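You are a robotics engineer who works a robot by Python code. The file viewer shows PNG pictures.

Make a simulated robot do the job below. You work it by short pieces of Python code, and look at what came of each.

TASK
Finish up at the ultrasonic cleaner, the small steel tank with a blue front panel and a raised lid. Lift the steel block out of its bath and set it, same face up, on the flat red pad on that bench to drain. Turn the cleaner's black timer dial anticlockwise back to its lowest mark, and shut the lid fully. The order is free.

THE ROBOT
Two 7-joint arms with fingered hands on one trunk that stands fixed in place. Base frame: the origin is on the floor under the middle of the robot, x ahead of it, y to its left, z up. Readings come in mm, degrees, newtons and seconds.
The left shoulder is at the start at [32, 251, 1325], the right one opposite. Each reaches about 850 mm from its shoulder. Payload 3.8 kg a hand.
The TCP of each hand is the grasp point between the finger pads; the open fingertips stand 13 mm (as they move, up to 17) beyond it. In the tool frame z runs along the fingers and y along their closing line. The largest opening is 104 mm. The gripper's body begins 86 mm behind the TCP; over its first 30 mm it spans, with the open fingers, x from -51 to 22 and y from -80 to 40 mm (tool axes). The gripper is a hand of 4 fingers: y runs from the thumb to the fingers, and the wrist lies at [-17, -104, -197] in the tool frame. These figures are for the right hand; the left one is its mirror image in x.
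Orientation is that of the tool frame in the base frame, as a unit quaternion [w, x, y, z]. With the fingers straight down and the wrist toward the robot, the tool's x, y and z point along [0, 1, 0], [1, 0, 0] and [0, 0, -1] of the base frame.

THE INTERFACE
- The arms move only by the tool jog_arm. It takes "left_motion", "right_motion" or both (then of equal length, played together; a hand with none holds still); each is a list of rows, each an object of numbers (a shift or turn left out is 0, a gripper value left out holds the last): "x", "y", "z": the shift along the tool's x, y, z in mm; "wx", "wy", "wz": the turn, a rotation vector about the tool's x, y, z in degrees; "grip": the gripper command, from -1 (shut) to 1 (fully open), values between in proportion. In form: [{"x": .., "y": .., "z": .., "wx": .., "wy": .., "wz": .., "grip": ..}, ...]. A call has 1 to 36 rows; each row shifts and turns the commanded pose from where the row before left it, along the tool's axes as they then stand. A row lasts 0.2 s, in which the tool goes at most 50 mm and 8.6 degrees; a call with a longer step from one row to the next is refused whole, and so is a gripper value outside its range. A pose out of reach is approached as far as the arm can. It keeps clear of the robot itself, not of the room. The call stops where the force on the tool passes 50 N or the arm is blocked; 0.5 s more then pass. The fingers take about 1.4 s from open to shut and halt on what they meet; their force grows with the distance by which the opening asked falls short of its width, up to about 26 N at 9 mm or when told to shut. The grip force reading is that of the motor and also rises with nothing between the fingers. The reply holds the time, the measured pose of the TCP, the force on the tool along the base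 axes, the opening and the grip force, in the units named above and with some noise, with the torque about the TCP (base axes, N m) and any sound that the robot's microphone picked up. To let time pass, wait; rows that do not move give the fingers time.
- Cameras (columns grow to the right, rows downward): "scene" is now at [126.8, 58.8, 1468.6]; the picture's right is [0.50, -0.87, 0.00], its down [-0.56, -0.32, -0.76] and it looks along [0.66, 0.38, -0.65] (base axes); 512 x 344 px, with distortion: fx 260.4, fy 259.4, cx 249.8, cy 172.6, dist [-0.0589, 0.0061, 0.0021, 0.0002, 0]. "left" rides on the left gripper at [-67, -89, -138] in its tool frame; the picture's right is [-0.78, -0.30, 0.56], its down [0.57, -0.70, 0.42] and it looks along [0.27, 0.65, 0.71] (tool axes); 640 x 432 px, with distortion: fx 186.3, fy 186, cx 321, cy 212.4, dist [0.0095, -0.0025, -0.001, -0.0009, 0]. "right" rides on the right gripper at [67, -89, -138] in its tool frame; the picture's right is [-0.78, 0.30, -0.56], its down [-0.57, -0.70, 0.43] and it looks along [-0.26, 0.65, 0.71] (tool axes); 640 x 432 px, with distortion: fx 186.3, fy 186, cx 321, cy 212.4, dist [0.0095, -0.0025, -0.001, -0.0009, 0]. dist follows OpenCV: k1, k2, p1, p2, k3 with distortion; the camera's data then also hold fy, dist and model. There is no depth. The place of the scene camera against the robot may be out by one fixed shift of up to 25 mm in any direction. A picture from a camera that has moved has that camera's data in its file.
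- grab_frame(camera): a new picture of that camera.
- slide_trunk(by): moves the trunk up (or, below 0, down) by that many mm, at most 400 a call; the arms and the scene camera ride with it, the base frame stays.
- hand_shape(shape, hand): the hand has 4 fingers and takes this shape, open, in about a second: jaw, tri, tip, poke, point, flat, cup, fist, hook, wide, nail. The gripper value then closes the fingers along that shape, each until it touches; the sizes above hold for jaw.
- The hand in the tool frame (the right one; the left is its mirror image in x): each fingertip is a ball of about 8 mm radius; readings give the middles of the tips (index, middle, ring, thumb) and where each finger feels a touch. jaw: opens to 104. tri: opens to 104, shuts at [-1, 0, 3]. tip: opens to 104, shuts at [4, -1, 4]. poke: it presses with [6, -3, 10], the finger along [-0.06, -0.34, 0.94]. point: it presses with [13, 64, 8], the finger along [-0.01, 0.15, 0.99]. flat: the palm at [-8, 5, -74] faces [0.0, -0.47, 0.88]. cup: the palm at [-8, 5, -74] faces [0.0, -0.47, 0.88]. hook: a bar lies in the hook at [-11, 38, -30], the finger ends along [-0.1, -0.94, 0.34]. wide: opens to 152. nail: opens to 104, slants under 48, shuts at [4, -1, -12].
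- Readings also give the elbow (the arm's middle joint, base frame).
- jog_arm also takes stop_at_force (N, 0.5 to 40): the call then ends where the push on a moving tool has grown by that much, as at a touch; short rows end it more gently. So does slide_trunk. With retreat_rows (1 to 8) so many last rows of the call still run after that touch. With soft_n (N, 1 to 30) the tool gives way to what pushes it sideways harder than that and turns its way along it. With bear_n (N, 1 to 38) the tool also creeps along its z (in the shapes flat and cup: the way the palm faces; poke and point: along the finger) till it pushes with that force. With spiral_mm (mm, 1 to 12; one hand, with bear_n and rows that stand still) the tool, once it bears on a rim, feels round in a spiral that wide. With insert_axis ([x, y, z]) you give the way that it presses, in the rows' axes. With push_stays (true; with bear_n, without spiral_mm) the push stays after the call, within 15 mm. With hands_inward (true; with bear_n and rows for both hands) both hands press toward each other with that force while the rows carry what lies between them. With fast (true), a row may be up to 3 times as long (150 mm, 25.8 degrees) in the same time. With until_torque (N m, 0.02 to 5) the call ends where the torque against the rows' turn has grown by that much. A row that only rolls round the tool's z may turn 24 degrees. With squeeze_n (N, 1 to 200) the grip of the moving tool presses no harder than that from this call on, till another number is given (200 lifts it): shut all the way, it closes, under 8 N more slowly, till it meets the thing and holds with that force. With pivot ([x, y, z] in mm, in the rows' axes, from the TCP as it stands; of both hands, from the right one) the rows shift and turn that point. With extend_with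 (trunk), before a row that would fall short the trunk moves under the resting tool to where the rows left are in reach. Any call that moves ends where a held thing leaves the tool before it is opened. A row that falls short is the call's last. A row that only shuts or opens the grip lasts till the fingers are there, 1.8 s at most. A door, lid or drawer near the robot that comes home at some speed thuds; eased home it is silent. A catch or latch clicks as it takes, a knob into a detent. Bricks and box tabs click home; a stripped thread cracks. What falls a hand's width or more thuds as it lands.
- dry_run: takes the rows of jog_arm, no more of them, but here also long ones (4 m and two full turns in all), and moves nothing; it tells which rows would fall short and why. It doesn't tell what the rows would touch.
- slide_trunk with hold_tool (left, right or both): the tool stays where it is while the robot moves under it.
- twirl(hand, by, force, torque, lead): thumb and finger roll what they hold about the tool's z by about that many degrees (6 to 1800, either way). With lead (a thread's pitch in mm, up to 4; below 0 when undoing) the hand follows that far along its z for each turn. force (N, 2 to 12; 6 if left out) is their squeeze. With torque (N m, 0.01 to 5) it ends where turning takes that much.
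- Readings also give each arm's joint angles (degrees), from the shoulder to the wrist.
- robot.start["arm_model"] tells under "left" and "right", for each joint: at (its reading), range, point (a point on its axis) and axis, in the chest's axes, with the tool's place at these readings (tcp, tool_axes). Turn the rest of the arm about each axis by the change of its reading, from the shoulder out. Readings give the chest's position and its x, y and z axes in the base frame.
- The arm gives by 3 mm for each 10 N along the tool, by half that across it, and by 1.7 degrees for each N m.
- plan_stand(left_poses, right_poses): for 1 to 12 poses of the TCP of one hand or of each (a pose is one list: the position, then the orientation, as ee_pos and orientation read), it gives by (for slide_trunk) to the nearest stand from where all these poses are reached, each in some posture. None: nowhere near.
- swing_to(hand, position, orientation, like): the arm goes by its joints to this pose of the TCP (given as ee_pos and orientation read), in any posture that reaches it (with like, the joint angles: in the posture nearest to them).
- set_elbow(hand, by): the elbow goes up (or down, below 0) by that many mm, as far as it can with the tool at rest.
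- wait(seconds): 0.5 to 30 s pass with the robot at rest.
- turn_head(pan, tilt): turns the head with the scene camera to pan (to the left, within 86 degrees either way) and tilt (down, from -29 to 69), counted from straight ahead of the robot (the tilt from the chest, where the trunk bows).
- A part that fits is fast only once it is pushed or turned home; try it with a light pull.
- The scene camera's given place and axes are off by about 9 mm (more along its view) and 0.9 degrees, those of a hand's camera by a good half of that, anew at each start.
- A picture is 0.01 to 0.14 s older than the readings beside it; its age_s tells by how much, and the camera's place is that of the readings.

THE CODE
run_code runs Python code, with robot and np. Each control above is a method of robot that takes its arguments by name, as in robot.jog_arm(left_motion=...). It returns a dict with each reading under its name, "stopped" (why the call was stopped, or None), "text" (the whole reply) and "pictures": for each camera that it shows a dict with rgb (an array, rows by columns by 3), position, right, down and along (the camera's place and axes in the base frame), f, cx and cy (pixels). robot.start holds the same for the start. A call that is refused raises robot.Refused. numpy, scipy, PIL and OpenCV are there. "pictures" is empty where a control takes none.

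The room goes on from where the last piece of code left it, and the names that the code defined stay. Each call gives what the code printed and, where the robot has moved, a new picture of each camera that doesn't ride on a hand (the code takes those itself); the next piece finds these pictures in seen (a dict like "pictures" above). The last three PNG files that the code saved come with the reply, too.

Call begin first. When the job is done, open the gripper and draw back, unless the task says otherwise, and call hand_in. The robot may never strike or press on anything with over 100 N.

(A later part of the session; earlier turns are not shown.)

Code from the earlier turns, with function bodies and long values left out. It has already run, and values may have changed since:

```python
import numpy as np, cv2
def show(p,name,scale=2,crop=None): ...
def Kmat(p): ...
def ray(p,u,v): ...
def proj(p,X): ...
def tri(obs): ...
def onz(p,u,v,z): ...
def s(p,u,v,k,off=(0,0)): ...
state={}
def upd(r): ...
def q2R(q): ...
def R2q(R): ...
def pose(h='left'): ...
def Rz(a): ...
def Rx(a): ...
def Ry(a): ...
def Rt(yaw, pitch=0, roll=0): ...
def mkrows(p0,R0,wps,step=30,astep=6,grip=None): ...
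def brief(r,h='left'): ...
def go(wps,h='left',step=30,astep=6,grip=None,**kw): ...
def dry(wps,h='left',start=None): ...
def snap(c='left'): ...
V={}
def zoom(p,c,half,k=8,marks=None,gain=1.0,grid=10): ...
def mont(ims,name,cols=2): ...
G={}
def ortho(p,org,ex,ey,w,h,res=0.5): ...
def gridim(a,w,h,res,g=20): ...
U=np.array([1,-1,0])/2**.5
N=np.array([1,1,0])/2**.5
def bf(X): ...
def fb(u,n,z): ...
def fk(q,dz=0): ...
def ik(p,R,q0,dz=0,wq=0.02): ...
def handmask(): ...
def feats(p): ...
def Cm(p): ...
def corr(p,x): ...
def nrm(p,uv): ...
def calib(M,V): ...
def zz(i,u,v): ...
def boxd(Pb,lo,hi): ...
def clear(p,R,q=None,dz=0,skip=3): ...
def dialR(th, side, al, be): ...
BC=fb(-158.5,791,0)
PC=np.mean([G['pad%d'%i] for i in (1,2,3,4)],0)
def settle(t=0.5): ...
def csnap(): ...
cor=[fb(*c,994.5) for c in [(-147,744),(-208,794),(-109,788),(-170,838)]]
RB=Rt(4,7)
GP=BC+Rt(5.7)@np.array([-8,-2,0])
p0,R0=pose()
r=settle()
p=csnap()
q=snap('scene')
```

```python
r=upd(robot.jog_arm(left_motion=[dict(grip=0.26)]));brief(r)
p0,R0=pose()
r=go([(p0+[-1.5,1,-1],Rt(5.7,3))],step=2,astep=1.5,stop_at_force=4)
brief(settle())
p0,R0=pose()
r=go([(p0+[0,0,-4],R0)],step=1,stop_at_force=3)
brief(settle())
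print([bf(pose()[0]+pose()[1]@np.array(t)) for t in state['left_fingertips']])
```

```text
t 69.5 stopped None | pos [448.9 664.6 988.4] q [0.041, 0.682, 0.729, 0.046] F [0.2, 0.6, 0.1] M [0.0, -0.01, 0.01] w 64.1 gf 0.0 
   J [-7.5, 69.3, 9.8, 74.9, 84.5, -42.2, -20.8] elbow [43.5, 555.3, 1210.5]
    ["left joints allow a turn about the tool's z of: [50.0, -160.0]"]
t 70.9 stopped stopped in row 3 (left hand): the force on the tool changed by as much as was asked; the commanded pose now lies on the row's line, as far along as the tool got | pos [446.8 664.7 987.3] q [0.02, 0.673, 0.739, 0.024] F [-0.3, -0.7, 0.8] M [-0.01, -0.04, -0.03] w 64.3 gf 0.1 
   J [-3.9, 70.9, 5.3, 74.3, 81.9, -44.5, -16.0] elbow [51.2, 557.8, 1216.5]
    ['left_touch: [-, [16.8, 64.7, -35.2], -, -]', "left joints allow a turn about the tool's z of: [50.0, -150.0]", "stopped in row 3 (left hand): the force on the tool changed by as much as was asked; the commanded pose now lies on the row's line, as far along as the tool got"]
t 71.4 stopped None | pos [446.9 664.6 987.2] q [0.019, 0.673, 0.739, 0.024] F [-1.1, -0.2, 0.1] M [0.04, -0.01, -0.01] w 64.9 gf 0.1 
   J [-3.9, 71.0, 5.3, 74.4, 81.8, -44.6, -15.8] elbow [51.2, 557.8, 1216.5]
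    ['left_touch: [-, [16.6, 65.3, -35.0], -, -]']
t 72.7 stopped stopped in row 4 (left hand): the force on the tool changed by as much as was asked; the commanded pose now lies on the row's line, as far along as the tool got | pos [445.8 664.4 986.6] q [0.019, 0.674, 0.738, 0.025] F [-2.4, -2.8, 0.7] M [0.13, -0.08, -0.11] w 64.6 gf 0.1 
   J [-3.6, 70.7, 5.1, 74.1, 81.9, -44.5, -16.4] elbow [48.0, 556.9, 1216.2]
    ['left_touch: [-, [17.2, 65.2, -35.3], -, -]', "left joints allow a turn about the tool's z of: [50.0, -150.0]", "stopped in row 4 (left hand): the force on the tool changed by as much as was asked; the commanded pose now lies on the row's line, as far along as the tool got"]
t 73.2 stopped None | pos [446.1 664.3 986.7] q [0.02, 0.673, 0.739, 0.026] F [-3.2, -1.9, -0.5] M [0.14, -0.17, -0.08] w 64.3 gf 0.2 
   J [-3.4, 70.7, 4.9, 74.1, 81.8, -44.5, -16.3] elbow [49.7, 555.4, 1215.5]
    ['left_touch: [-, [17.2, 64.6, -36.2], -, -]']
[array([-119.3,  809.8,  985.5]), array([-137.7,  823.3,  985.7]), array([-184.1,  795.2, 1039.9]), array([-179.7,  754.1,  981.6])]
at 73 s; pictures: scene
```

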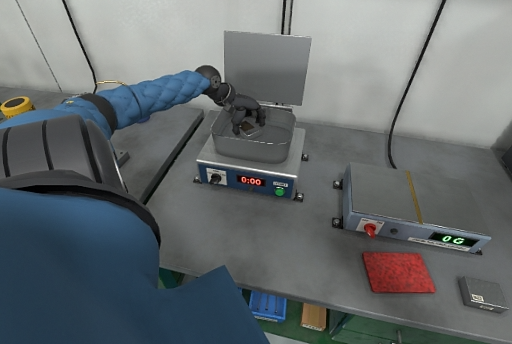

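```python
def rel(d,h='left',n=1,**kw):
    p0,R0=pose(h);t=R0.T@np.array(d,float)/n
    r=upd(robot.jog_arm(**{h+'_motion':[dict(x=float(t[0]),y=float(t[1]),z=float(t[2]))]*n},**kw));brief(r,h);return r
rel([-1.5,-1.5,0])
r=upd(robot.jog_arm(left_motion=[dict(grip=-1),{},{}]));brief(r);print(r['left_fingertips'])
p=csnap()
zoom(p,(330,250),90,6,marks=cor,gain=1.5,grid=20).save('a.png')
```

```text
t 73.6 stopped None | pos [445.6 664.3 986.6] q [0.019, 0.672, 0.74, 0.026] F [-1.2, -0.6, 0.7] M [0.03, -0.02, -0.02] w 64.5 gf 0.0 
   J [-4.3, 70.9, 5.5, 74.6, 81.7, -44.3, -15.7] elbow [51.5, 553.9, 1214.7]
    ['left_touch: [-, [17.1, 65.2, -35.5], -, -]', "left joints allow a turn about the tool's z of: [50.0, -150.0]"]
t 75.1 stopped None | pos [445.2 663.9 986.9] q [0.018, 0.672, 0.74, 0.022] F [0.7, -0.7, 0.3] M [-0.02, 0.09, 0.07] w 50.7 gf 25.9 
   J [-4.1, 71.0, 5.3, 74.6, 81.6, -44.7, -15.3] elbow [51.7, 556.7, 1219.5]
    ['left_touch: [[-9.9, 31.6, 3.9], [10.8, 32.2, 2.7], -, [1.5, -27.4, 2.1]]', "left joints allow a turn about the tool's z of: [50.0, -150.0]"]
[[-9.7, 36.1, 4.1], [11.3, 36.7, 3.9], [30.3, -6.4, -62.4], [0.5, -33.4, 3.1]]
zoom origin 240 160 k 6
at 75 s; pictures: scene, a.png
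```

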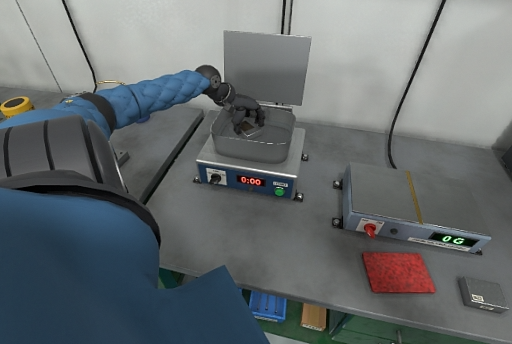

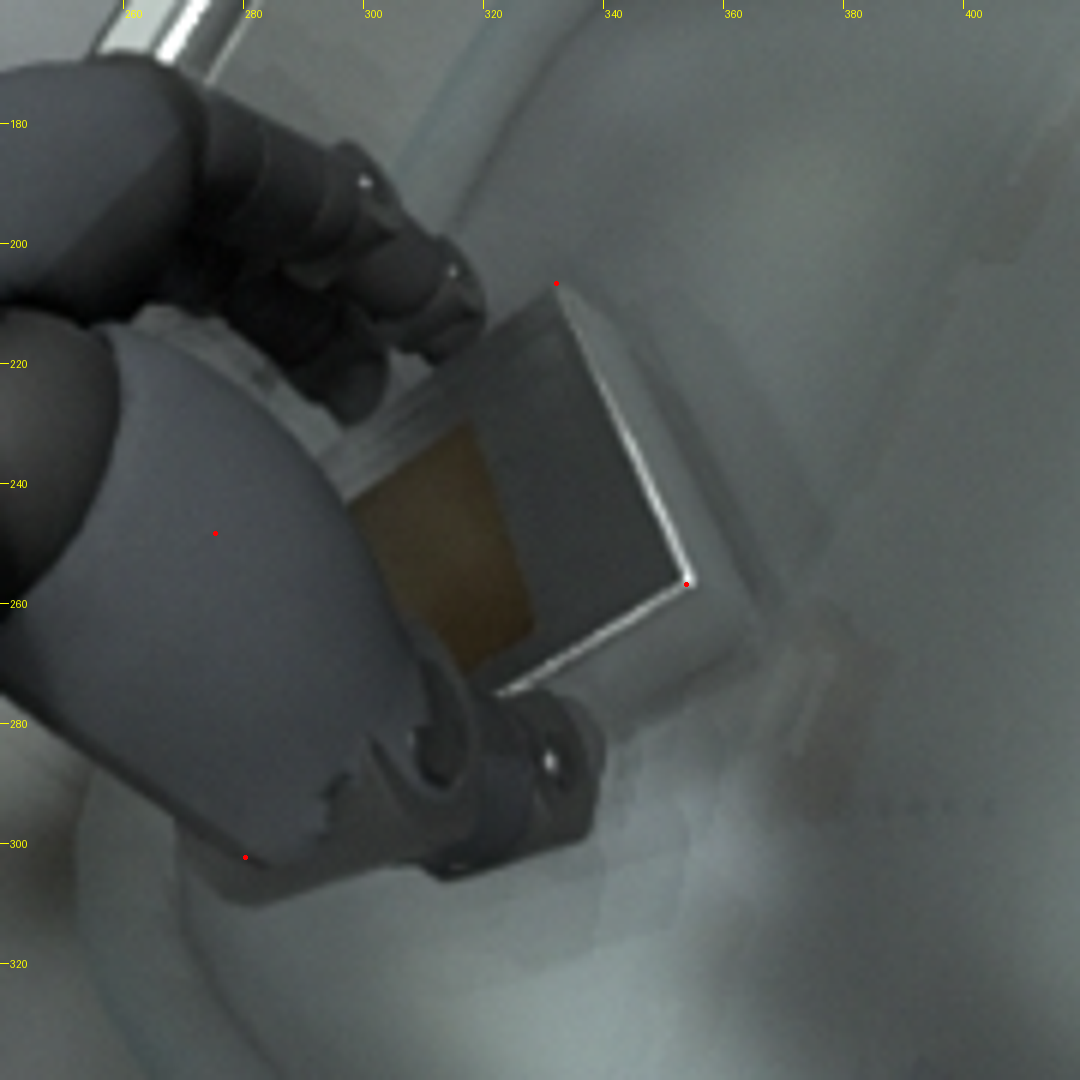

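```python
rel(fb(0,-3,4),n=3)
rel(fb(0,-6,7),n=4)
r=settle(1);brief(r);print(r['left_fingertips'])
p=csnap()
zoom(p,(330,250),90,6,gain=1.5,grid=20).save('a.png')
```

```text
t 76.0 stopped None | pos [441.5 659.9 987.5] q [0.018, 0.672, 0.74, 0.021] F [0.0, 0.3, -6.5] M [-0.02, 0.06, -0.03] w 49.5 gf 25.9 
   J [-6.7, 71.5, 7.1, 76.1, 81.6, -44.4, -14.3] elbow [46.6, 556.4, 1220.7]
    ['left_touch: [[-10.4, 31.3, 4.0], [11.5, 31.8, 4.6], -, [2.2, -29.8, 3.4]]', "left joints allow a turn about the tool's z of: [50.0, -150.0]"]
t 77.3 stopped None | pos [439.7 656.3 995.4] q [0.019, 0.672, 0.74, 0.023] F [0.3, -0.4, -10.9] M [-0.03, 0.0, -0.02] w 48.5 gf 26.0 
   J [-11.6, 72.3, 11.5, 78.9, 81.4, -44.4, -12.3] elbow [35.5, 560.4, 1226.3]
    ['left_touch: [[-10.6, 30.5, 3.6], [11.5, 31.1, 4.5], -, [1.9, -29.2, 2.4]]', "left joints allow a turn about the tool's z of: [60.0, -160.0]"]
t 78.3 stopped None | pos [440.2 656.2 995.9] q [0.02, 0.672, 0.74, 0.022] F [-0.3, -0.5, -10.1] M [-0.11, 0.0, -0.01] w 48.5 gf 25.8 
   J [-11.4, 72.4, 11.3, 78.9, 81.4, -44.4, -12.2] elbow [35.5, 560.4, 1226.3]
    ['left_touch: [[-9.7, 30.9, 3.6], [10.6, 30.9, 4.5], -, [0.4, -29.4, 3.4]]']
[[-10.3, 34.9, 4.0], [11.0, 36.4, 3.8], [30.2, -3.7, -63.4], [1.5, -34.0, 3.0]]
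zoom origin 240 160 k 6
at 78 s; pictures: scene, a.png
```

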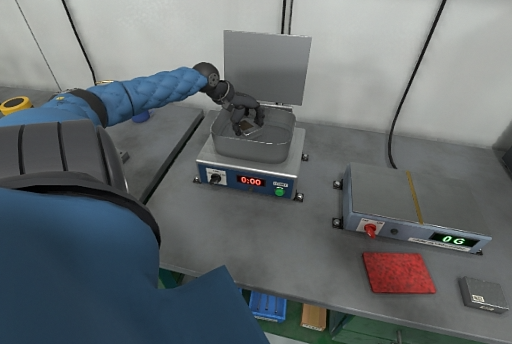

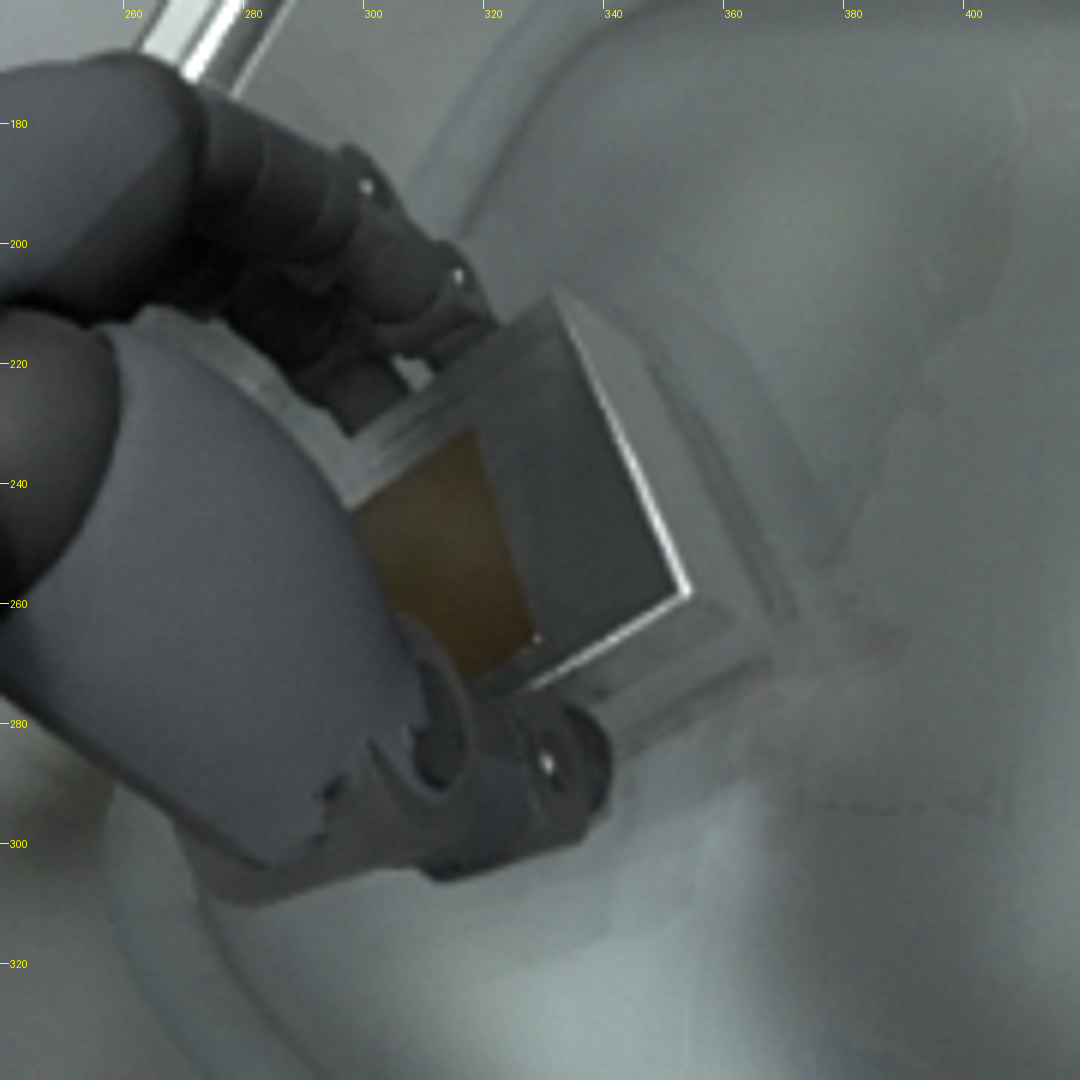

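```python
rel(fb(14,-18,0),n=8)
brief(settle())
p0,R0=pose()
r=go([(p0+[0,0,-14],R0)],step=1.5,stop_at_force=8)
r=settle(1);brief(r)
```

```text
t 80.3 stopped None | pos [435.6 634.3 995.4] q [0.02, 0.672, 0.74, 0.022] F [-0.2, 0.1, -10.0] M [-0.11, 0.06, 0.04] w 48.5 gf 26.0 
   J [-17.0, 71.8, 15.5, 85.0, 76.9, -44.1, -5.9] elbow [26.9, 561.5, 1223.8]
    ['left_touch: [[-10.2, 31.0, 4.1], [11.0, 30.8, 3.8], -, [1.0, -28.5, 3.2]]', "left joints allow a turn about the tool's z of: [70.0, -170.0]"]
t 80.8 stopped None | pos [435.6 634.4 995.4] q [0.02, 0.672, 0.74, 0.022] F [-0.4, 0.1, -10.8] M [-0.07, -0.02, -0.01] w 48.5 gf 26.0 
   J [-17.0, 71.9, 15.5, 84.9, 76.9, -44.1, -5.9] elbow [26.9, 561.5, 1223.8]
    ['left_touch: [[-9.7, 31.5, 4.0], [11.7, 31.2, 3.8], -, [0.2, -29.1, 3.2]]']
t 83.6 stopped stopped in row 10 (left hand): the force on the tool changed by as much as was asked; the commanded pose now lies on the row's line, as far along as the tool got | pos [436.4 634.6 987.5] q [0.018, 0.672, 0.74, 0.021] F [-0.4, -1.4, -6.7] M [-0.03, 0.09, 0.03] w 48.5 gf 25.6 
   J [-15.5, 71.5, 13.2, 84.1, 76.6, -43.3, -6.3] elbow [31.7, 560.2, 1223.2]
    ['left_touch: [[-10.5, 30.9, 3.4], [10.5, 30.8, 4.0], -, [1.8, -28.7, 3.3]]', "left joints allow a turn about the tool's z of: [70.0, -170.0]", "stopped in row 10 (left hand): the force on the tool changed by as much as was asked; the commanded pose now lies on the row's line, as far along as the tool got"]
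t 84.6 stopped None | pos [436.7 634.8 987.6] q [0.018, 0.672, 0.74, 0.021] F [0.1, 0.2, -6.4] M [-0.02, 0.13, 0.01] w 48.5 gf 25.5 
   J [-15.5, 71.4, 13.2, 84.1, 76.6, -43.3, -6.2] elbow [31.7, 560.2, 1223.2]
    ['left_touch: [[-10.0, 30.8, 4.2], [10.5, 30.6, 4.0], -, [1.0, -28.7, 2.7]]']
at 85 s; pictures: scene
```

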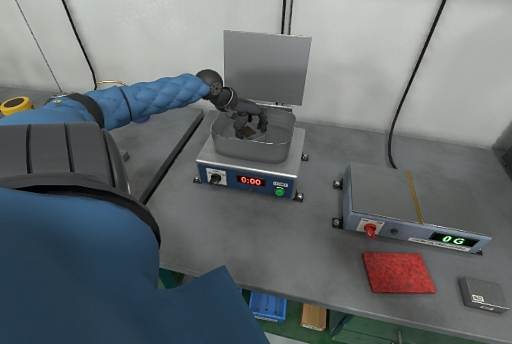

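```python
rel([0,0,-1.8],n=2)
r=upd(robot.jog_arm(left_motion=[dict(grip=0.36)]));brief(r)
r=settle();brief(r)
p=csnap();PB=p
a=ortho(p,(0,0,994.5),U,N,(-220,-60),(690,850),0.2)
gridim(np.clip(a*1.5,0,255).astype(np.uint8),(-220,-60),(690,850),.2,10).save('a.png')
print(bf(pose()[0]))
```

```text
t 85.1 stopped None | pos [436.7 634.9 987.4] q [0.019, 0.672, 0.74, 0.022] F [0.3, -0.7, -5.4] M [-0.06, 0.2, 0.0] w 48.5 gf 25.5 
   J [-15.5, 71.4, 13.3, 84.1, 76.6, -43.2, -6.3] elbow [27.8, 558.3, 1219.7]
    ['left_touch: [[-10.3, 30.7, 3.9], [10.7, 31.7, 4.1], -, [1.4, -28.0, 2.6]]', "left joints allow a turn about the tool's z of: [70.0, -170.0]"]
t 87.2 stopped None | pos [434.3 635.5 987.4] q [0.019, 0.672, 0.74, 0.021] F [0.4, 0.6, 0.6] M [0.01, 0.01, -0.03] w 70.4 gf 0.2 
   J [-15.3, 71.4, 13.2, 83.9, 76.9, -43.4, -6.6] elbow [29.3, 557.7, 1221.6]
    ["left joints allow a turn about the tool's z of: [70.0, -170.0]"]
t 87.7 stopped None | pos [434.2 635.4 987.2] q [0.019, 0.672, 0.74, 0.021] F [1.2, 1.0, 0.6] M [0.0, 0.0, 0.01] w 70.2 gf 0.1 
   J [-15.4, 71.4, 13.2, 83.9, 76.9, -43.4, -6.6] elbow [29.3, 557.7, 1221.6]
[-142.3  756.3  987.2]
at 88 s; pictures: scene, a.png
```

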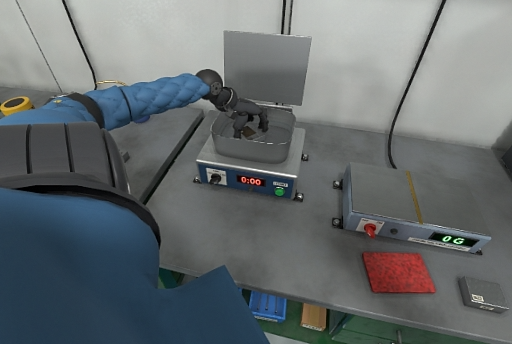

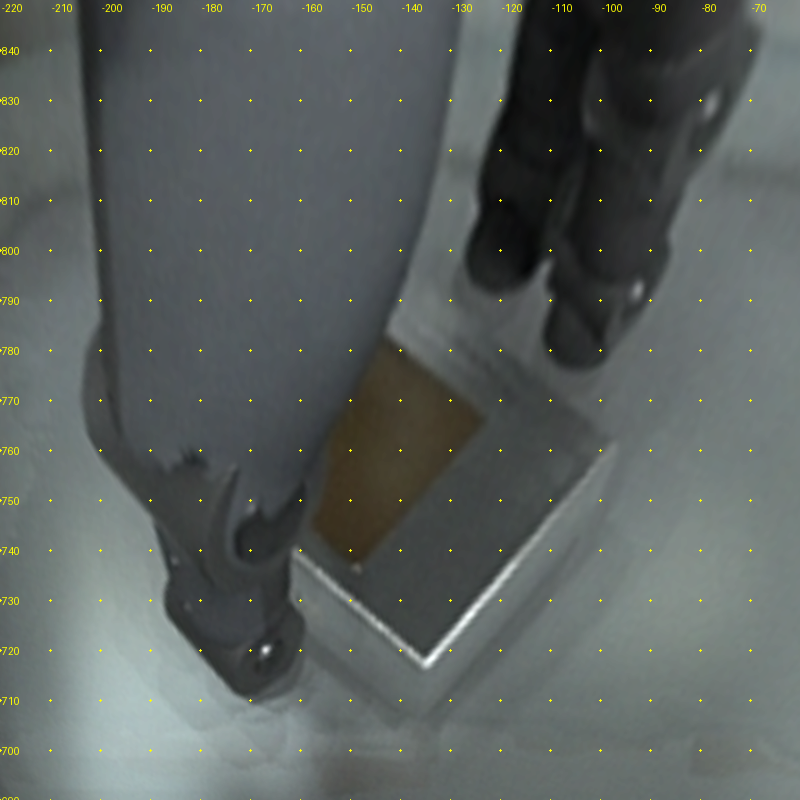

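```python
r=go([(fb(-147,764,987),Rt(5,1))],step=3,stop_at_force=4)
brief(settle())
r=rel([0,0,-4],n=4,stop_at_force=3)
brief(settle());print(bf(pose()[0]))
r=upd(robot.jog_arm(left_motion=[dict(grip=-1),{},{}]));brief(r);print(r['left_fingertips'])
zg=pose()[0][2]
rel([0,0,14],n=7)
r=settle(1);brief(r)
p=csnap();H0=p
zoom(p,(330,250),90,6,gain=1.5,grid=20).save('a.png')
```

```text
t 88.9 stopped None | pos [436.8 643.1 984.1] q [0.008, 0.676, 0.737, 0.009] F [-0.7, 1.2, 0.0] M [-0.02, 0.02, 0.01] w 70.2 gf 0.0 
   J [-9.5, 72.0, 7.9, 80.0, 79.3, -45.1, -10.0] elbow [42.7, 560.0, 1225.7]
    ["left joints allow a turn about the tool's z of: [60.0, -160.0]"]
t 89.4 stopped None | pos [437.  642.8 984.2] q [0.008, 0.676, 0.737, 0.01] F [-0.1, -0.4, 0.8] M [0.04, -0.02, -0.03] w 70.2 gf 0.1 
   J [-9.5, 72.0, 8.0, 80.0, 79.3, -45.1, -9.9] elbow [42.7, 560.0, 1225.7]
t 90.7 stopped None | pos [437.4 640.8 979.9] q [0.008, 0.676, 0.736, 0.01] F [-0.1, 0.6, -0.2] M [0.02, 0.01, -0.02] w 70.2 gf 0.0 
   J [-9.6, 71.7, 7.8, 80.1, 79.0, -44.7, -9.9] elbow [41.2, 559.2, 1220.6]
    ["left joints allow a turn about the tool's z of: [60.0, -160.0]"]
t 91.2 stopped None | pos [437.5 641.1 980.1] q [0.008, 0.676, 0.737, 0.01] F [0.2, 0.7, -0.3] M [0.02, -0.02, -0.03] w 70.2 gf 0.0 
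   J [-9.6, 71.7, 7.8, 80.0, 79.0, -44.8, -9.9] elbow [41.2, 559.2, 1220.6]
[-144.   762.7  980.1]
t 92.7 stopped None | pos [437.3 640.9 980. ] q [0.008, 0.675, 0.737, 0.008] F [0.8, -1.0, 0.0] M [0.01, 0.01, 0.03] w 49.6 gf 26.3 
   J [-9.5, 71.7, 7.7, 80.0, 79.0, -44.9, -9.8] elbow [41.2, 559.2, 1220.6]
    ['left_touch: [[-9.9, 29.6, 4.2], [10.7, 30.1, 4.0], -, [-0.3, -31.1, 3.7]]', "left joints allow a turn about the tool's z of: [60.0, -160.0]"]
[[-9.7, 33.3, 4.4], [11.4, 34.6, 3.7], [30.6, -7.4, -59.5], [0.1, -35.8, 2.9]]
t 95.2 stopped None | pos [437.2 642.  995.8] q [0.008, 0.675, 0.737, 0.007] F [0.3, -0.7, -11.2] M [-0.05, -0.03, -0.01] w 47.8 gf 26.3 
   J [-11.1, 73.0, 10.2, 81.2, 79.6, -46.2, -8.9] elbow [40.5, 562.3, 1229.2]
    ['left_touch: [[-9.8, 28.8, 3.8], [9.8, 29.8, 4.5], -, [0.8, -31.6, 2.3]]', "left joints allow a turn about the tool's z of: [60.0, -160.0]"]
t 96.2 stopped None | pos [437.1 641.9 995.5] q [0.008, 0.675, 0.737, 0.007] F [0.5, 0.0, -10.4] M [0.0, -0.01, -0.02] w 47.8 gf 26.2 
   J [-11.1, 73.0, 10.2, 81.2, 79.6, -46.2, -8.9] elbow [37.1, 559.2, 1231.5]
    ['left_touch: [[-10.1, 29.1, 3.8], [11.1, 30.0, 4.1], -, [1.2, -30.8, 2.6]]']
zoom origin 240 160 k 6
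at 96 s; pictures: scene, a.png
```

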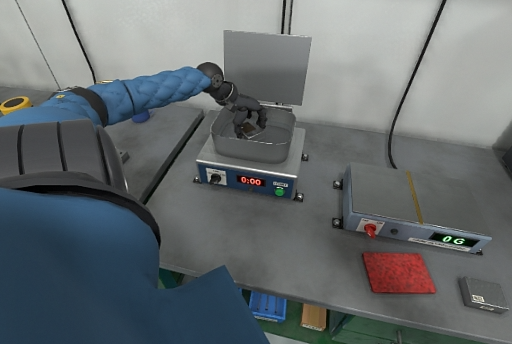

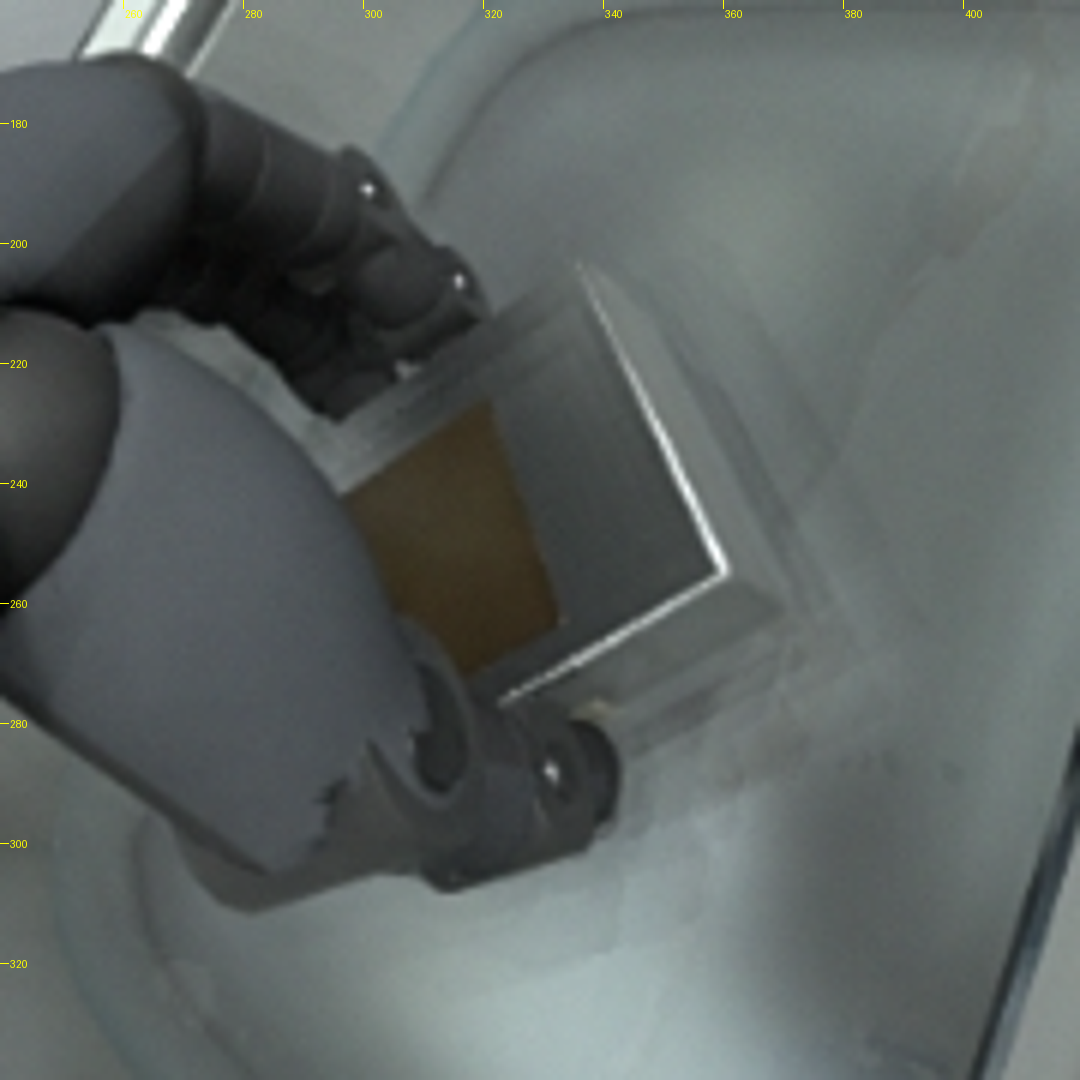

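```python
p0,R0=pose()
r=go([(fb(-140,755,1080),R0)],step=8)
r=settle(3);brief(r)
p=csnap();zoom(p,(330,250),90,6,gain=1.5,grid=20).save('a.png')
Rg=pose()[1]
def Rb(yaw): return Rz(yaw-5)@Rg
for yaw in (-34.5,55.5):
    dry([(fb(20,600,1080),Rb((yaw+5)/2)),(fb(200,490,1010),Rb(yaw)),(PC+[0,0,110],Rb(yaw)),(PC+[0,0,18],Rb(yaw))])
    q,e=ik(PC+[0,0,18],Rb(yaw),np.array([20,20,0,70,50,-40,50.]));print(q,e)
```

```text
t 99.0 stopped None | pos [ 435.9  633.4 1081.1] q [0.008, 0.675, 0.737, 0.007] F [0.1, 0.3, -10.8] M [0.0, 0.01, 0.0] w 47.5 gf 25.9 
   J [-17.9, 75.2, 27.8, 88.5, 78.2, -58.6, -4.0] elbow [33.0, 565.3, 1249.7]
    ['left_touch: [[-10.5, 29.5, 4.0], [10.7, 29.0, 4.3], -, [1.2, -30.5, 2.9]]', "left joints allow a turn about the tool's z of: [70.0, -150.0]"]
t 102.2 stopped None | pos [ 436.   633.4 1081.1] q [0.008, 0.675, 0.737, 0.007] F [-0.2, 0.2, -11.0] M [0.0, -0.01, 0.01] w 47.5 gf 26.2 
   J [-17.9, 75.2, 27.8, 88.5, 78.2, -58.5, -4.0] elbow [33.0, 565.3, 1249.7]
    ['left_touch: [[-9.6, 28.4, 4.3], [11.1, 29.4, 4.1], -, [0.8, -30.7, 3.2]]']
zoom origin 240 160 k 6
6 every row is in reach
left fingertips at the last pose, as now bent (base frame): [[569.0, 106.0, 869.0], [581.0, 124.0, 869.0], [558.0, 162.0, 937.0], [517.0, 155.0, 869.0]]
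[ 32.5  22.6 -40.7  82.9  36.7 -55.9  -1.3] 0.008379379955307393
6 every row is in reach
left fingertips at the last pose, as now bent (base frame): [[574.0, 156.0, 869.0], [556.0, 168.0, 869.0], [518.0, 145.0, 936.0], [525.0, 105.0, 869.0]]
[ 34.5  -1.5 -39.   69.3 -19.6 -96.3  88.1] 0.017652467819296754
at 102 s; pictures: scene, a.png
```

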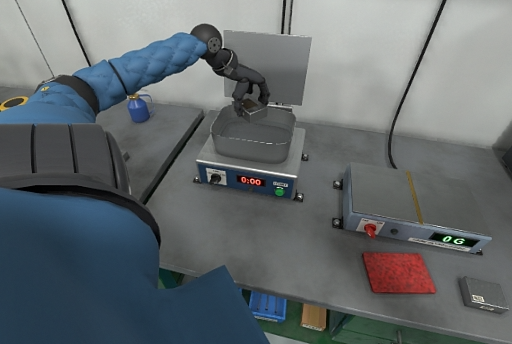

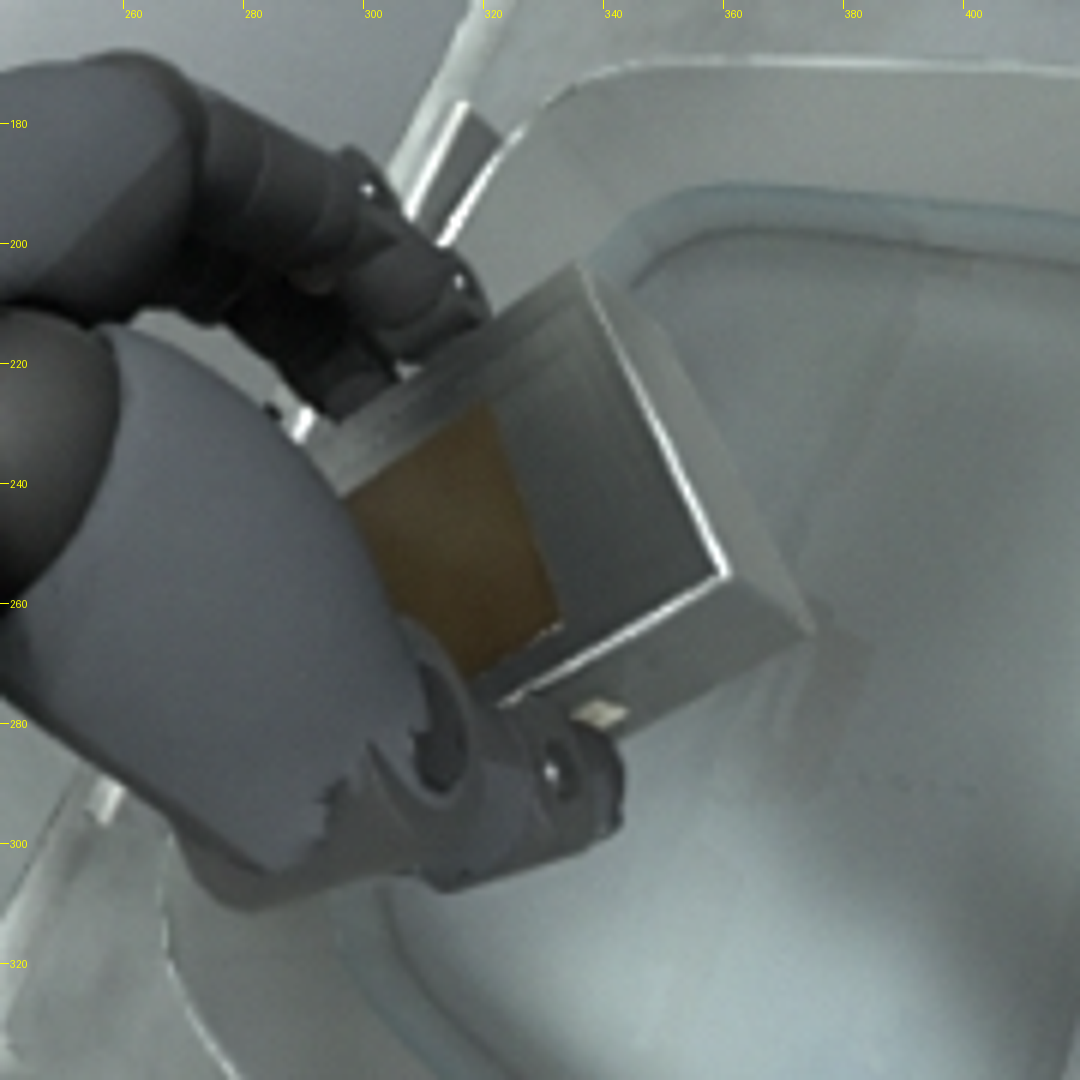

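```python
r=upd(robot.set_elbow(hand='left',by=-50));brief(r)
r=go([(fb(-40,680,1082),Rb(-2))],step=15,astep=3)
r=go([(fb(60,600,1060),Rb(-12))],step=15,astep=3)
```

```text
t 103.3 stopped None | pos [ 436.3  633.7 1080.7] q [0.008, 0.675, 0.737, 0.007] F [-0.4, -1.2, -10.9] M [-0.01, -0.01, 0.0] w 47.2 gf 25.9 
   J [-3.6, 65.9, 26.1, 88.4, 69.0, -69.4, -7.5] elbow [46.9, 551.1, 1200.3]
    ['left_touch: [[-9.6, 29.0, 4.0], [11.4, 29.0, 3.5], -, [1.5, -31.6, 3.3]]']
t 105.6 stopped None | pos [ 449.6  510.9 1083.1] q [0.009, 0.719, 0.695, 0.005] F [0.0, 0.2, -11.6] M [-0.01, -0.02, 0.0] w 47.1 gf 26.5 
   J [-0.9, 65.1, 16.7, 107.0, 64.4, -71.3, 7.1] elbow [53.3, 546.7, 1194.2]
    ['left_touch: [[-9.4, 28.5, 4.9], [11.8, 29.1, 4.1], -, [0.7, -30.7, 2.8]]', "left joints allow a turn about the tool's z of: [170.0, -160.0]"]
t 108.4 stopped None | pos [ 469.8  378.6 1056.2] q [0.008, 0.776, 0.63, 0.009] F [0.1, 0.0, -11.1] M [0.03, -0.02, 0.0] w 47.0 gf 25.5 
   J [15.0, 58.6, -6.7, 116.9, 54.5, -73.3, 15.7] elbow [100.4, 523.9, 1162.9]
    ['left_touch: [[-10.5, 29.2, 3.9], [10.3, 28.3, 4.1], -, [0.8, -31.3, 3.0]]', "left joints allow a turn about the tool's z of: [190.0, -70.0]"]
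at 108 s; pictures: scene
```

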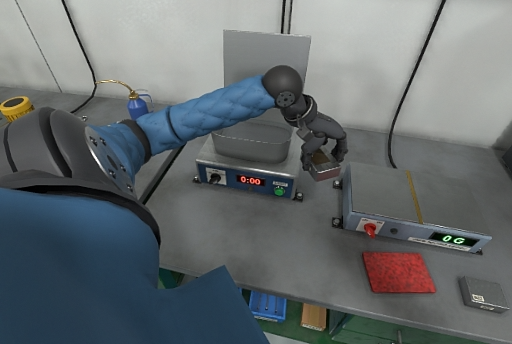

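```python
r=go([(fb(180,490,1000),Rb(-28)),(PC+[0,0,90],Rb(-34.5))],step=15,astep=3)
brief(settle())
p=csnap();V[11]=snap()
zoom(p,(360,250),130,4,marks=[G['pad%d'%i] for i in (1,2,3,4)]+[PC],gain=1.3,grid=20).save('a.png')
robot.turn_head(pan=25,tilt=50)
q=snap('scene');zoom(q,proj(q,PC)[0]+[0,-20],70,7,gain=1.3).save('b.png')
```

```text
t 113.1 stopped None | pos [544.1 133.7 950.1] q [0.011, 0.883, 0.469, 0.001] F [0.1, -0.1, -11.6] M [-0.02, -0.02, 0.0] w 46.5 gf 26.3 
   J [35.5, 25.3, -37.7, 94.6, 38.2, -67.9, 3.7] elbow [216.8, 374.8, 1085.0]
    ['left_touch: [[-9.5, 27.8, 4.3], [10.9, 29.1, 4.0], -, [1.9, -30.5, 2.7]]', "left joints allow a turn about the tool's z of: [100.0, -130.0]"]
t 113.6 stopped None | pos [546.4 134.1 951. ] q [0.012, 0.886, 0.464, 0.001] F [1.4, 0.4, -11.9] M [-0.04, 0.01, -0.01] w 46.5 gf 26.2 
   J [35.7, 25.3, -37.7, 94.2, 38.8, -67.8, 3.0] elbow [217.0, 372.4, 1086.0]
    ['left_touch: [[-9.6, 28.4, 4.3], [11.0, 29.1, 3.4], -, [2.1, -31.0, 2.9]]']
zoom origin 230 120 k 4
zoom origin 215 102 k 7
at 115 s; pictures: scene, a.png, b.png
```

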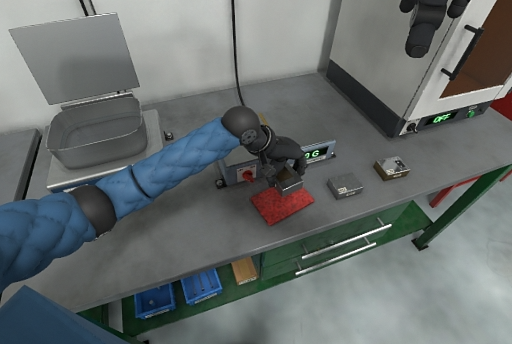

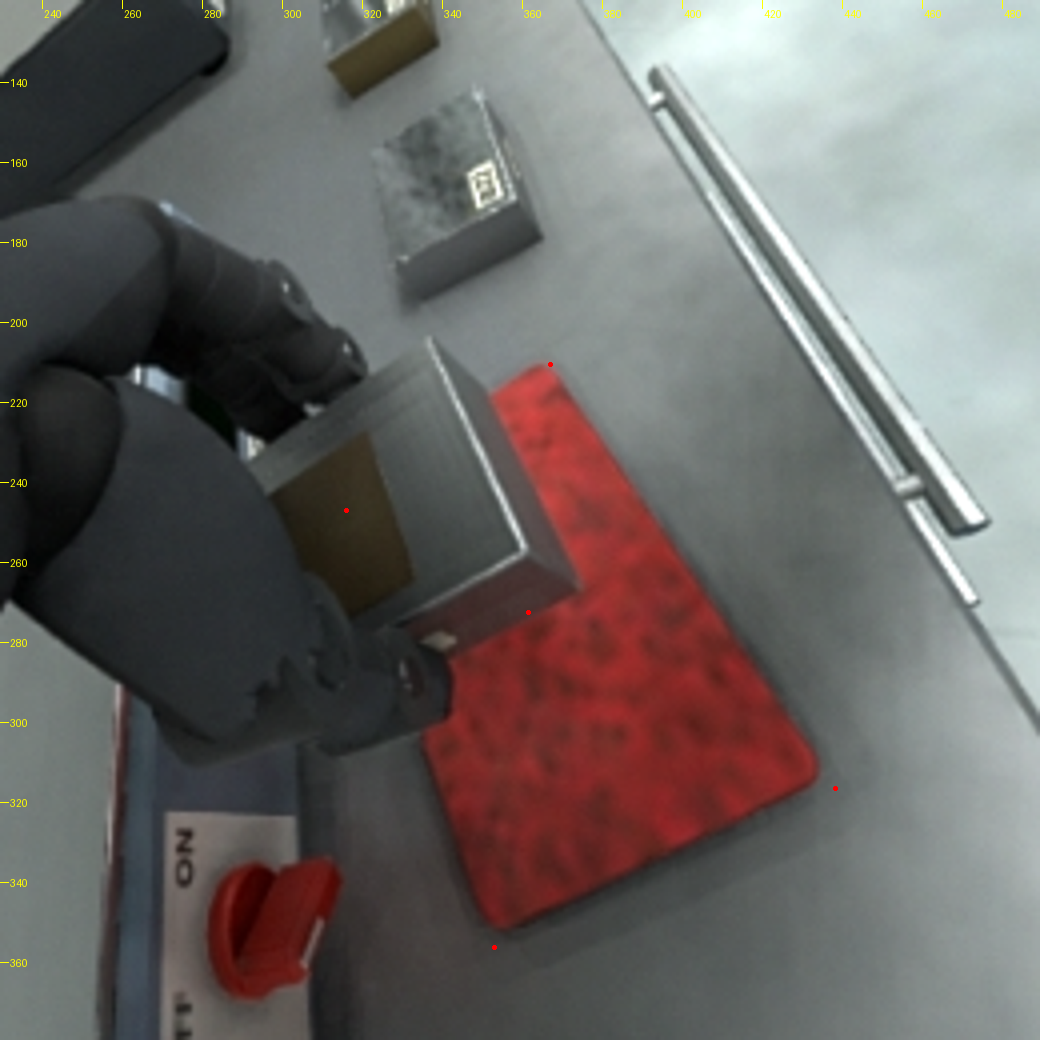

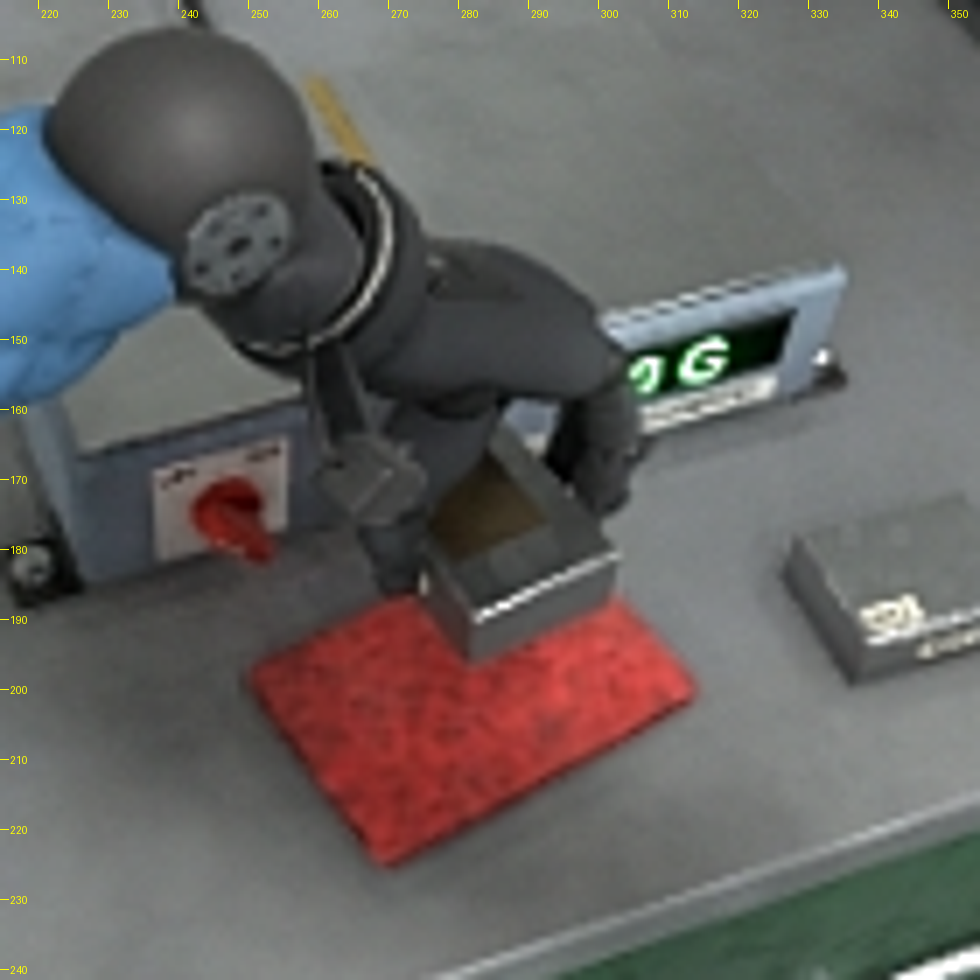

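```python
r=go([((545.5,130,892),Rb(-34.5))],step=8,stop_at_force=6)
brief(settle())
if not r['stopped']:
    p0,R0=pose()
    r=go([((545.5,130,864),Rb(-34.5))],step=1.5,stop_at_force=11)
    brief(settle(1))
p=csnap()
zoom(p,(360,250),130,4,gain=1.3,grid=20).save('a.png')
```

```text
t 118.3 stopped None | pos [543.5 129.3 888.7] q [0.007, 0.883, 0.468, 0.003] F [0.4, 0.0, -10.6] M [-0.03, -0.01, 0.0] w 46.4 gf 25.6 
   J [32.2, 23.1, -39.7, 87.1, 35.3, -59.6, 0.9] elbow [203.5, 361.0, 1067.3]
    ['left_touch: [[-10.6, 28.7, 3.8], [11.0, 28.6, 3.9], -, [0.9, -31.4, 3.2]]', "left joints allow a turn about the tool's z of: [80.0, -140.0]"]
t 118.8 stopped None | pos [543.8 130.2 889.3] q [0.007, 0.883, 0.468, 0.003] F [0.6, 0.3, -10.8] M [-0.01, -0.01, -0.02] w 46.4 gf 26.0 
   J [32.3, 23.1, -39.7, 87.1, 35.4, -59.7, 0.9] elbow [204.5, 359.5, 1069.5]
    ['left_touch: [[-9.3, 29.4, 4.2], [11.0, 28.9, 3.9], -, [1.3, -30.8, 2.9]]']
t 122.0 stopped stopped in row 13 (left hand): the force on the tool changed by as much as was asked; the commanded pose now lies on the row's line, as far along as the tool got | pos [543.5 128.6 877.3] q [0.008, 0.884, 0.467, 0.005] F [1.5, -0.2, -6.4] M [0.01, -0.01, -0.04] w 46.4 gf 26.3 
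   J [31.7, 22.6, -40.0, 85.2, 35.4, -57.5, -0.3] elbow [199.9, 359.5, 1070.8]
    ['left_touch: [[-9.9, 29.0, 3.9], [11.0, 29.4, 4.1], -, [2.3, -31.3, 3.1]]', "left joints allow a turn about the tool's z of: [80.0, -140.0]", "stopped in row 13 (left hand): the force on the tool changed by as much as was asked; the commanded pose now lies on the row's line, as far along as the tool got"]
t 123.0 stopped None | pos [543.5 128.7 877.4] q [0.008, 0.884, 0.467, 0.005] F [0.1, -0.9, -7.5] M [0.01, -0.02, 0.0] w 46.4 gf 26.2 
   J [31.7, 22.6, -40.0, 85.2, 35.4, -57.5, -0.3] elbow [199.9, 359.5, 1070.8]
    ['left_touch: [[-10.1, 28.7, 4.0], [11.4, 28.9, 4.3], -, [1.1, -31.6, 3.0]]']
zoom origin 230 120 k 4
at 123 s; pictures: scene, a.png
```

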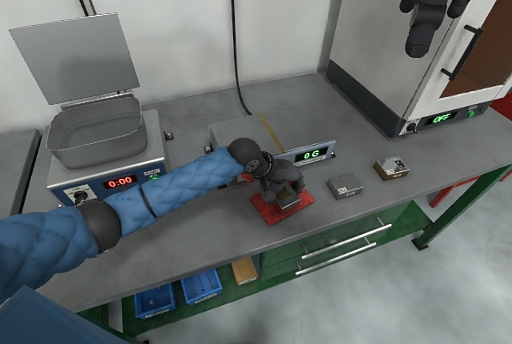

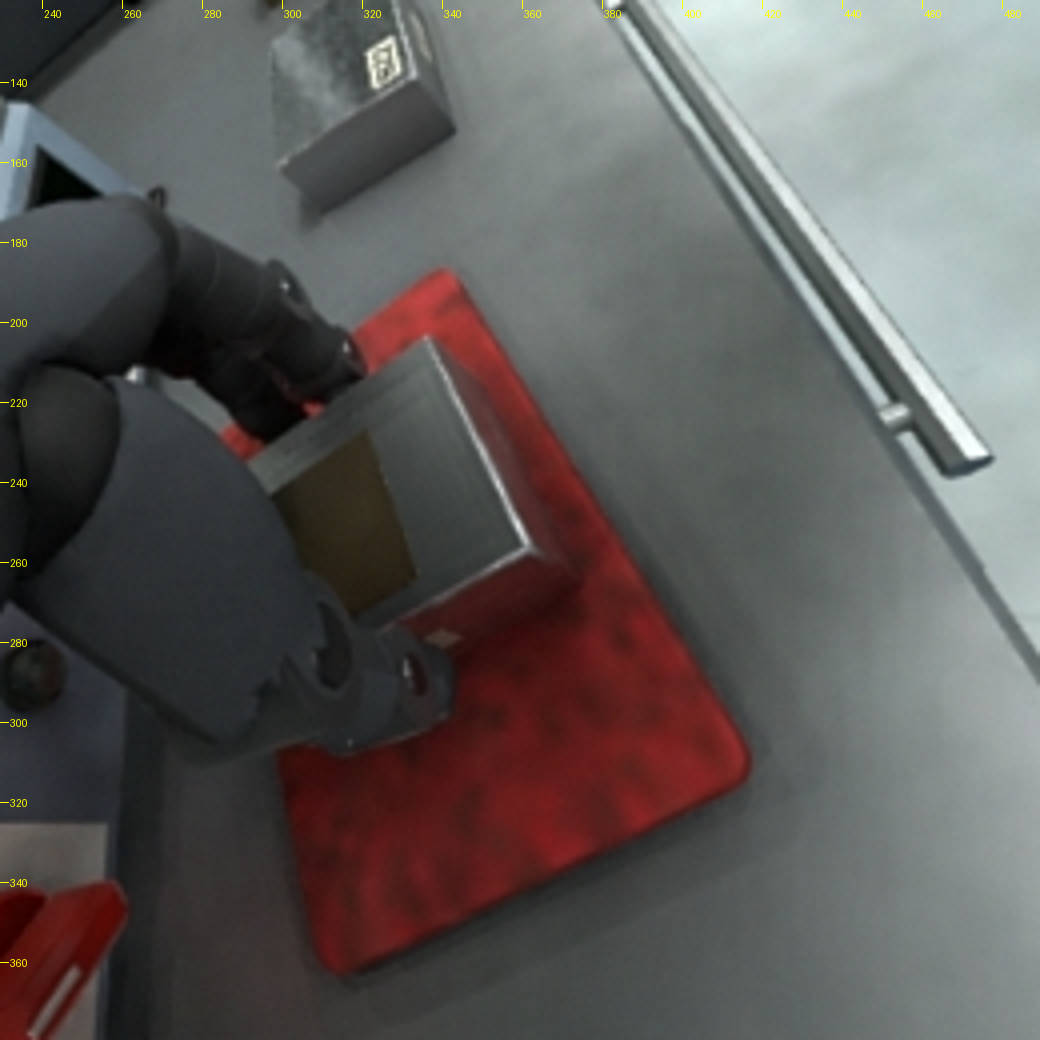

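```python
rel([0,0,-2.5],n=2)
brief(settle())
r=upd(robot.jog_arm(left_motion=[dict(grip=0.45),{}]));brief(r)
rel([0,0,50],n=7,stop_at_force=5)
p0,R0=pose()
go([(fb(220,480,1000),R0)],step=20)
settle()
p=csnap();V[12]=snap()
a=ortho(p,(0,0,859),U,N,(180,400),(390,570),0.3)
b=ortho(p,(0,0,890),U,N,(180,400),(390,570),0.3)
mont([gridim(np.clip(x*1.3,0,255).astype(np.uint8),(180,400),(390,570),.3,20) for x in (a,b)],'a.png')
q=snap('scene');zoom(q,proj(q,PC)[0]+[0,-10],70,7,gain=1.3).save('b.png')
```

```text
t 123.5 stopped None | pos [543.7 128.8 877.2] q [0.009, 0.884, 0.467, 0.006] F [-0.4, 0.1, -3.9] M [0.04, 0.04, 0.02] w 46.4 gf 26.3 
   J [31.8, 22.6, -40.0, 85.0, 35.5, -57.3, -0.5] elbow [199.9, 359.5, 1070.8]
    ['left_touch: [[-10.7, 29.6, 4.7], [10.2, 29.3, 4.5], -, [2.1, -31.2, 1.7]]', "left joints allow a turn about the tool's z of: [80.0, -140.0]"]
t 124.0 stopped None | pos [543.8 128.8 877.1] q [0.008, 0.884, 0.467, 0.005] F [-1.1, -0.2, -1.7] M [0.02, 0.01, 0.0] w 46.4 gf 26.0 
   J [31.8, 22.6, -40.0, 84.9, 35.5, -57.3, -0.5] elbow [199.9, 359.5, 1070.8]
    ['left_touch: [[-10.2, 28.9, 4.8], [11.2, 29.2, 3.6], -, [0.9, -30.3, 3.1]]']
t 126.8 stopped None | pos [542.8 129.9 877. ] q [0.009, 0.884, 0.467, 0.006] F [0.3, -0.4, -0.1] M [0.04, -0.01, -0.01] w 77.4 gf 0.0 
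   J [31.8, 22.7, -39.9, 85.1, 35.5, -57.4, -0.4] elbow [199.9, 359.5, 1070.8]
    ["left joints allow a turn about the tool's z of: [80.0, -140.0]"]
t 129.9 stopped None | pos [545.2 129.  924.8] q [0.009, 0.884, 0.467, 0.006] F [0.1, 0.5, -0.4] M [0.04, 0.0, -0.01] w 77.7 gf 0.0 
   J [34.1, 24.0, -38.8, 91.2, 36.5, -64.3, 2.2] elbow [213.1, 366.1, 1077.1]
    ["left joints allow a turn about the tool's z of: [90.0, -150.0]"]
t 131.6 stopped None | pos [492.4 184.2 999.3] q [0.01, 0.884, 0.467, 0.007] F [0.2, 0.0, 0.1] M [-0.01, -0.02, -0.05] w 77.7 gf 0.0 
   J [30.6, 36.4, -31.8, 111.6, 44.3, -74.6, 6.8] elbow [182.3, 427.4, 1101.5]
    ["left joints allow a turn about the tool's z of: [180.0, -100.0]"]
zoom origin 215 112 k 7
at 132 s; pictures: scene, a.png, b.png
```

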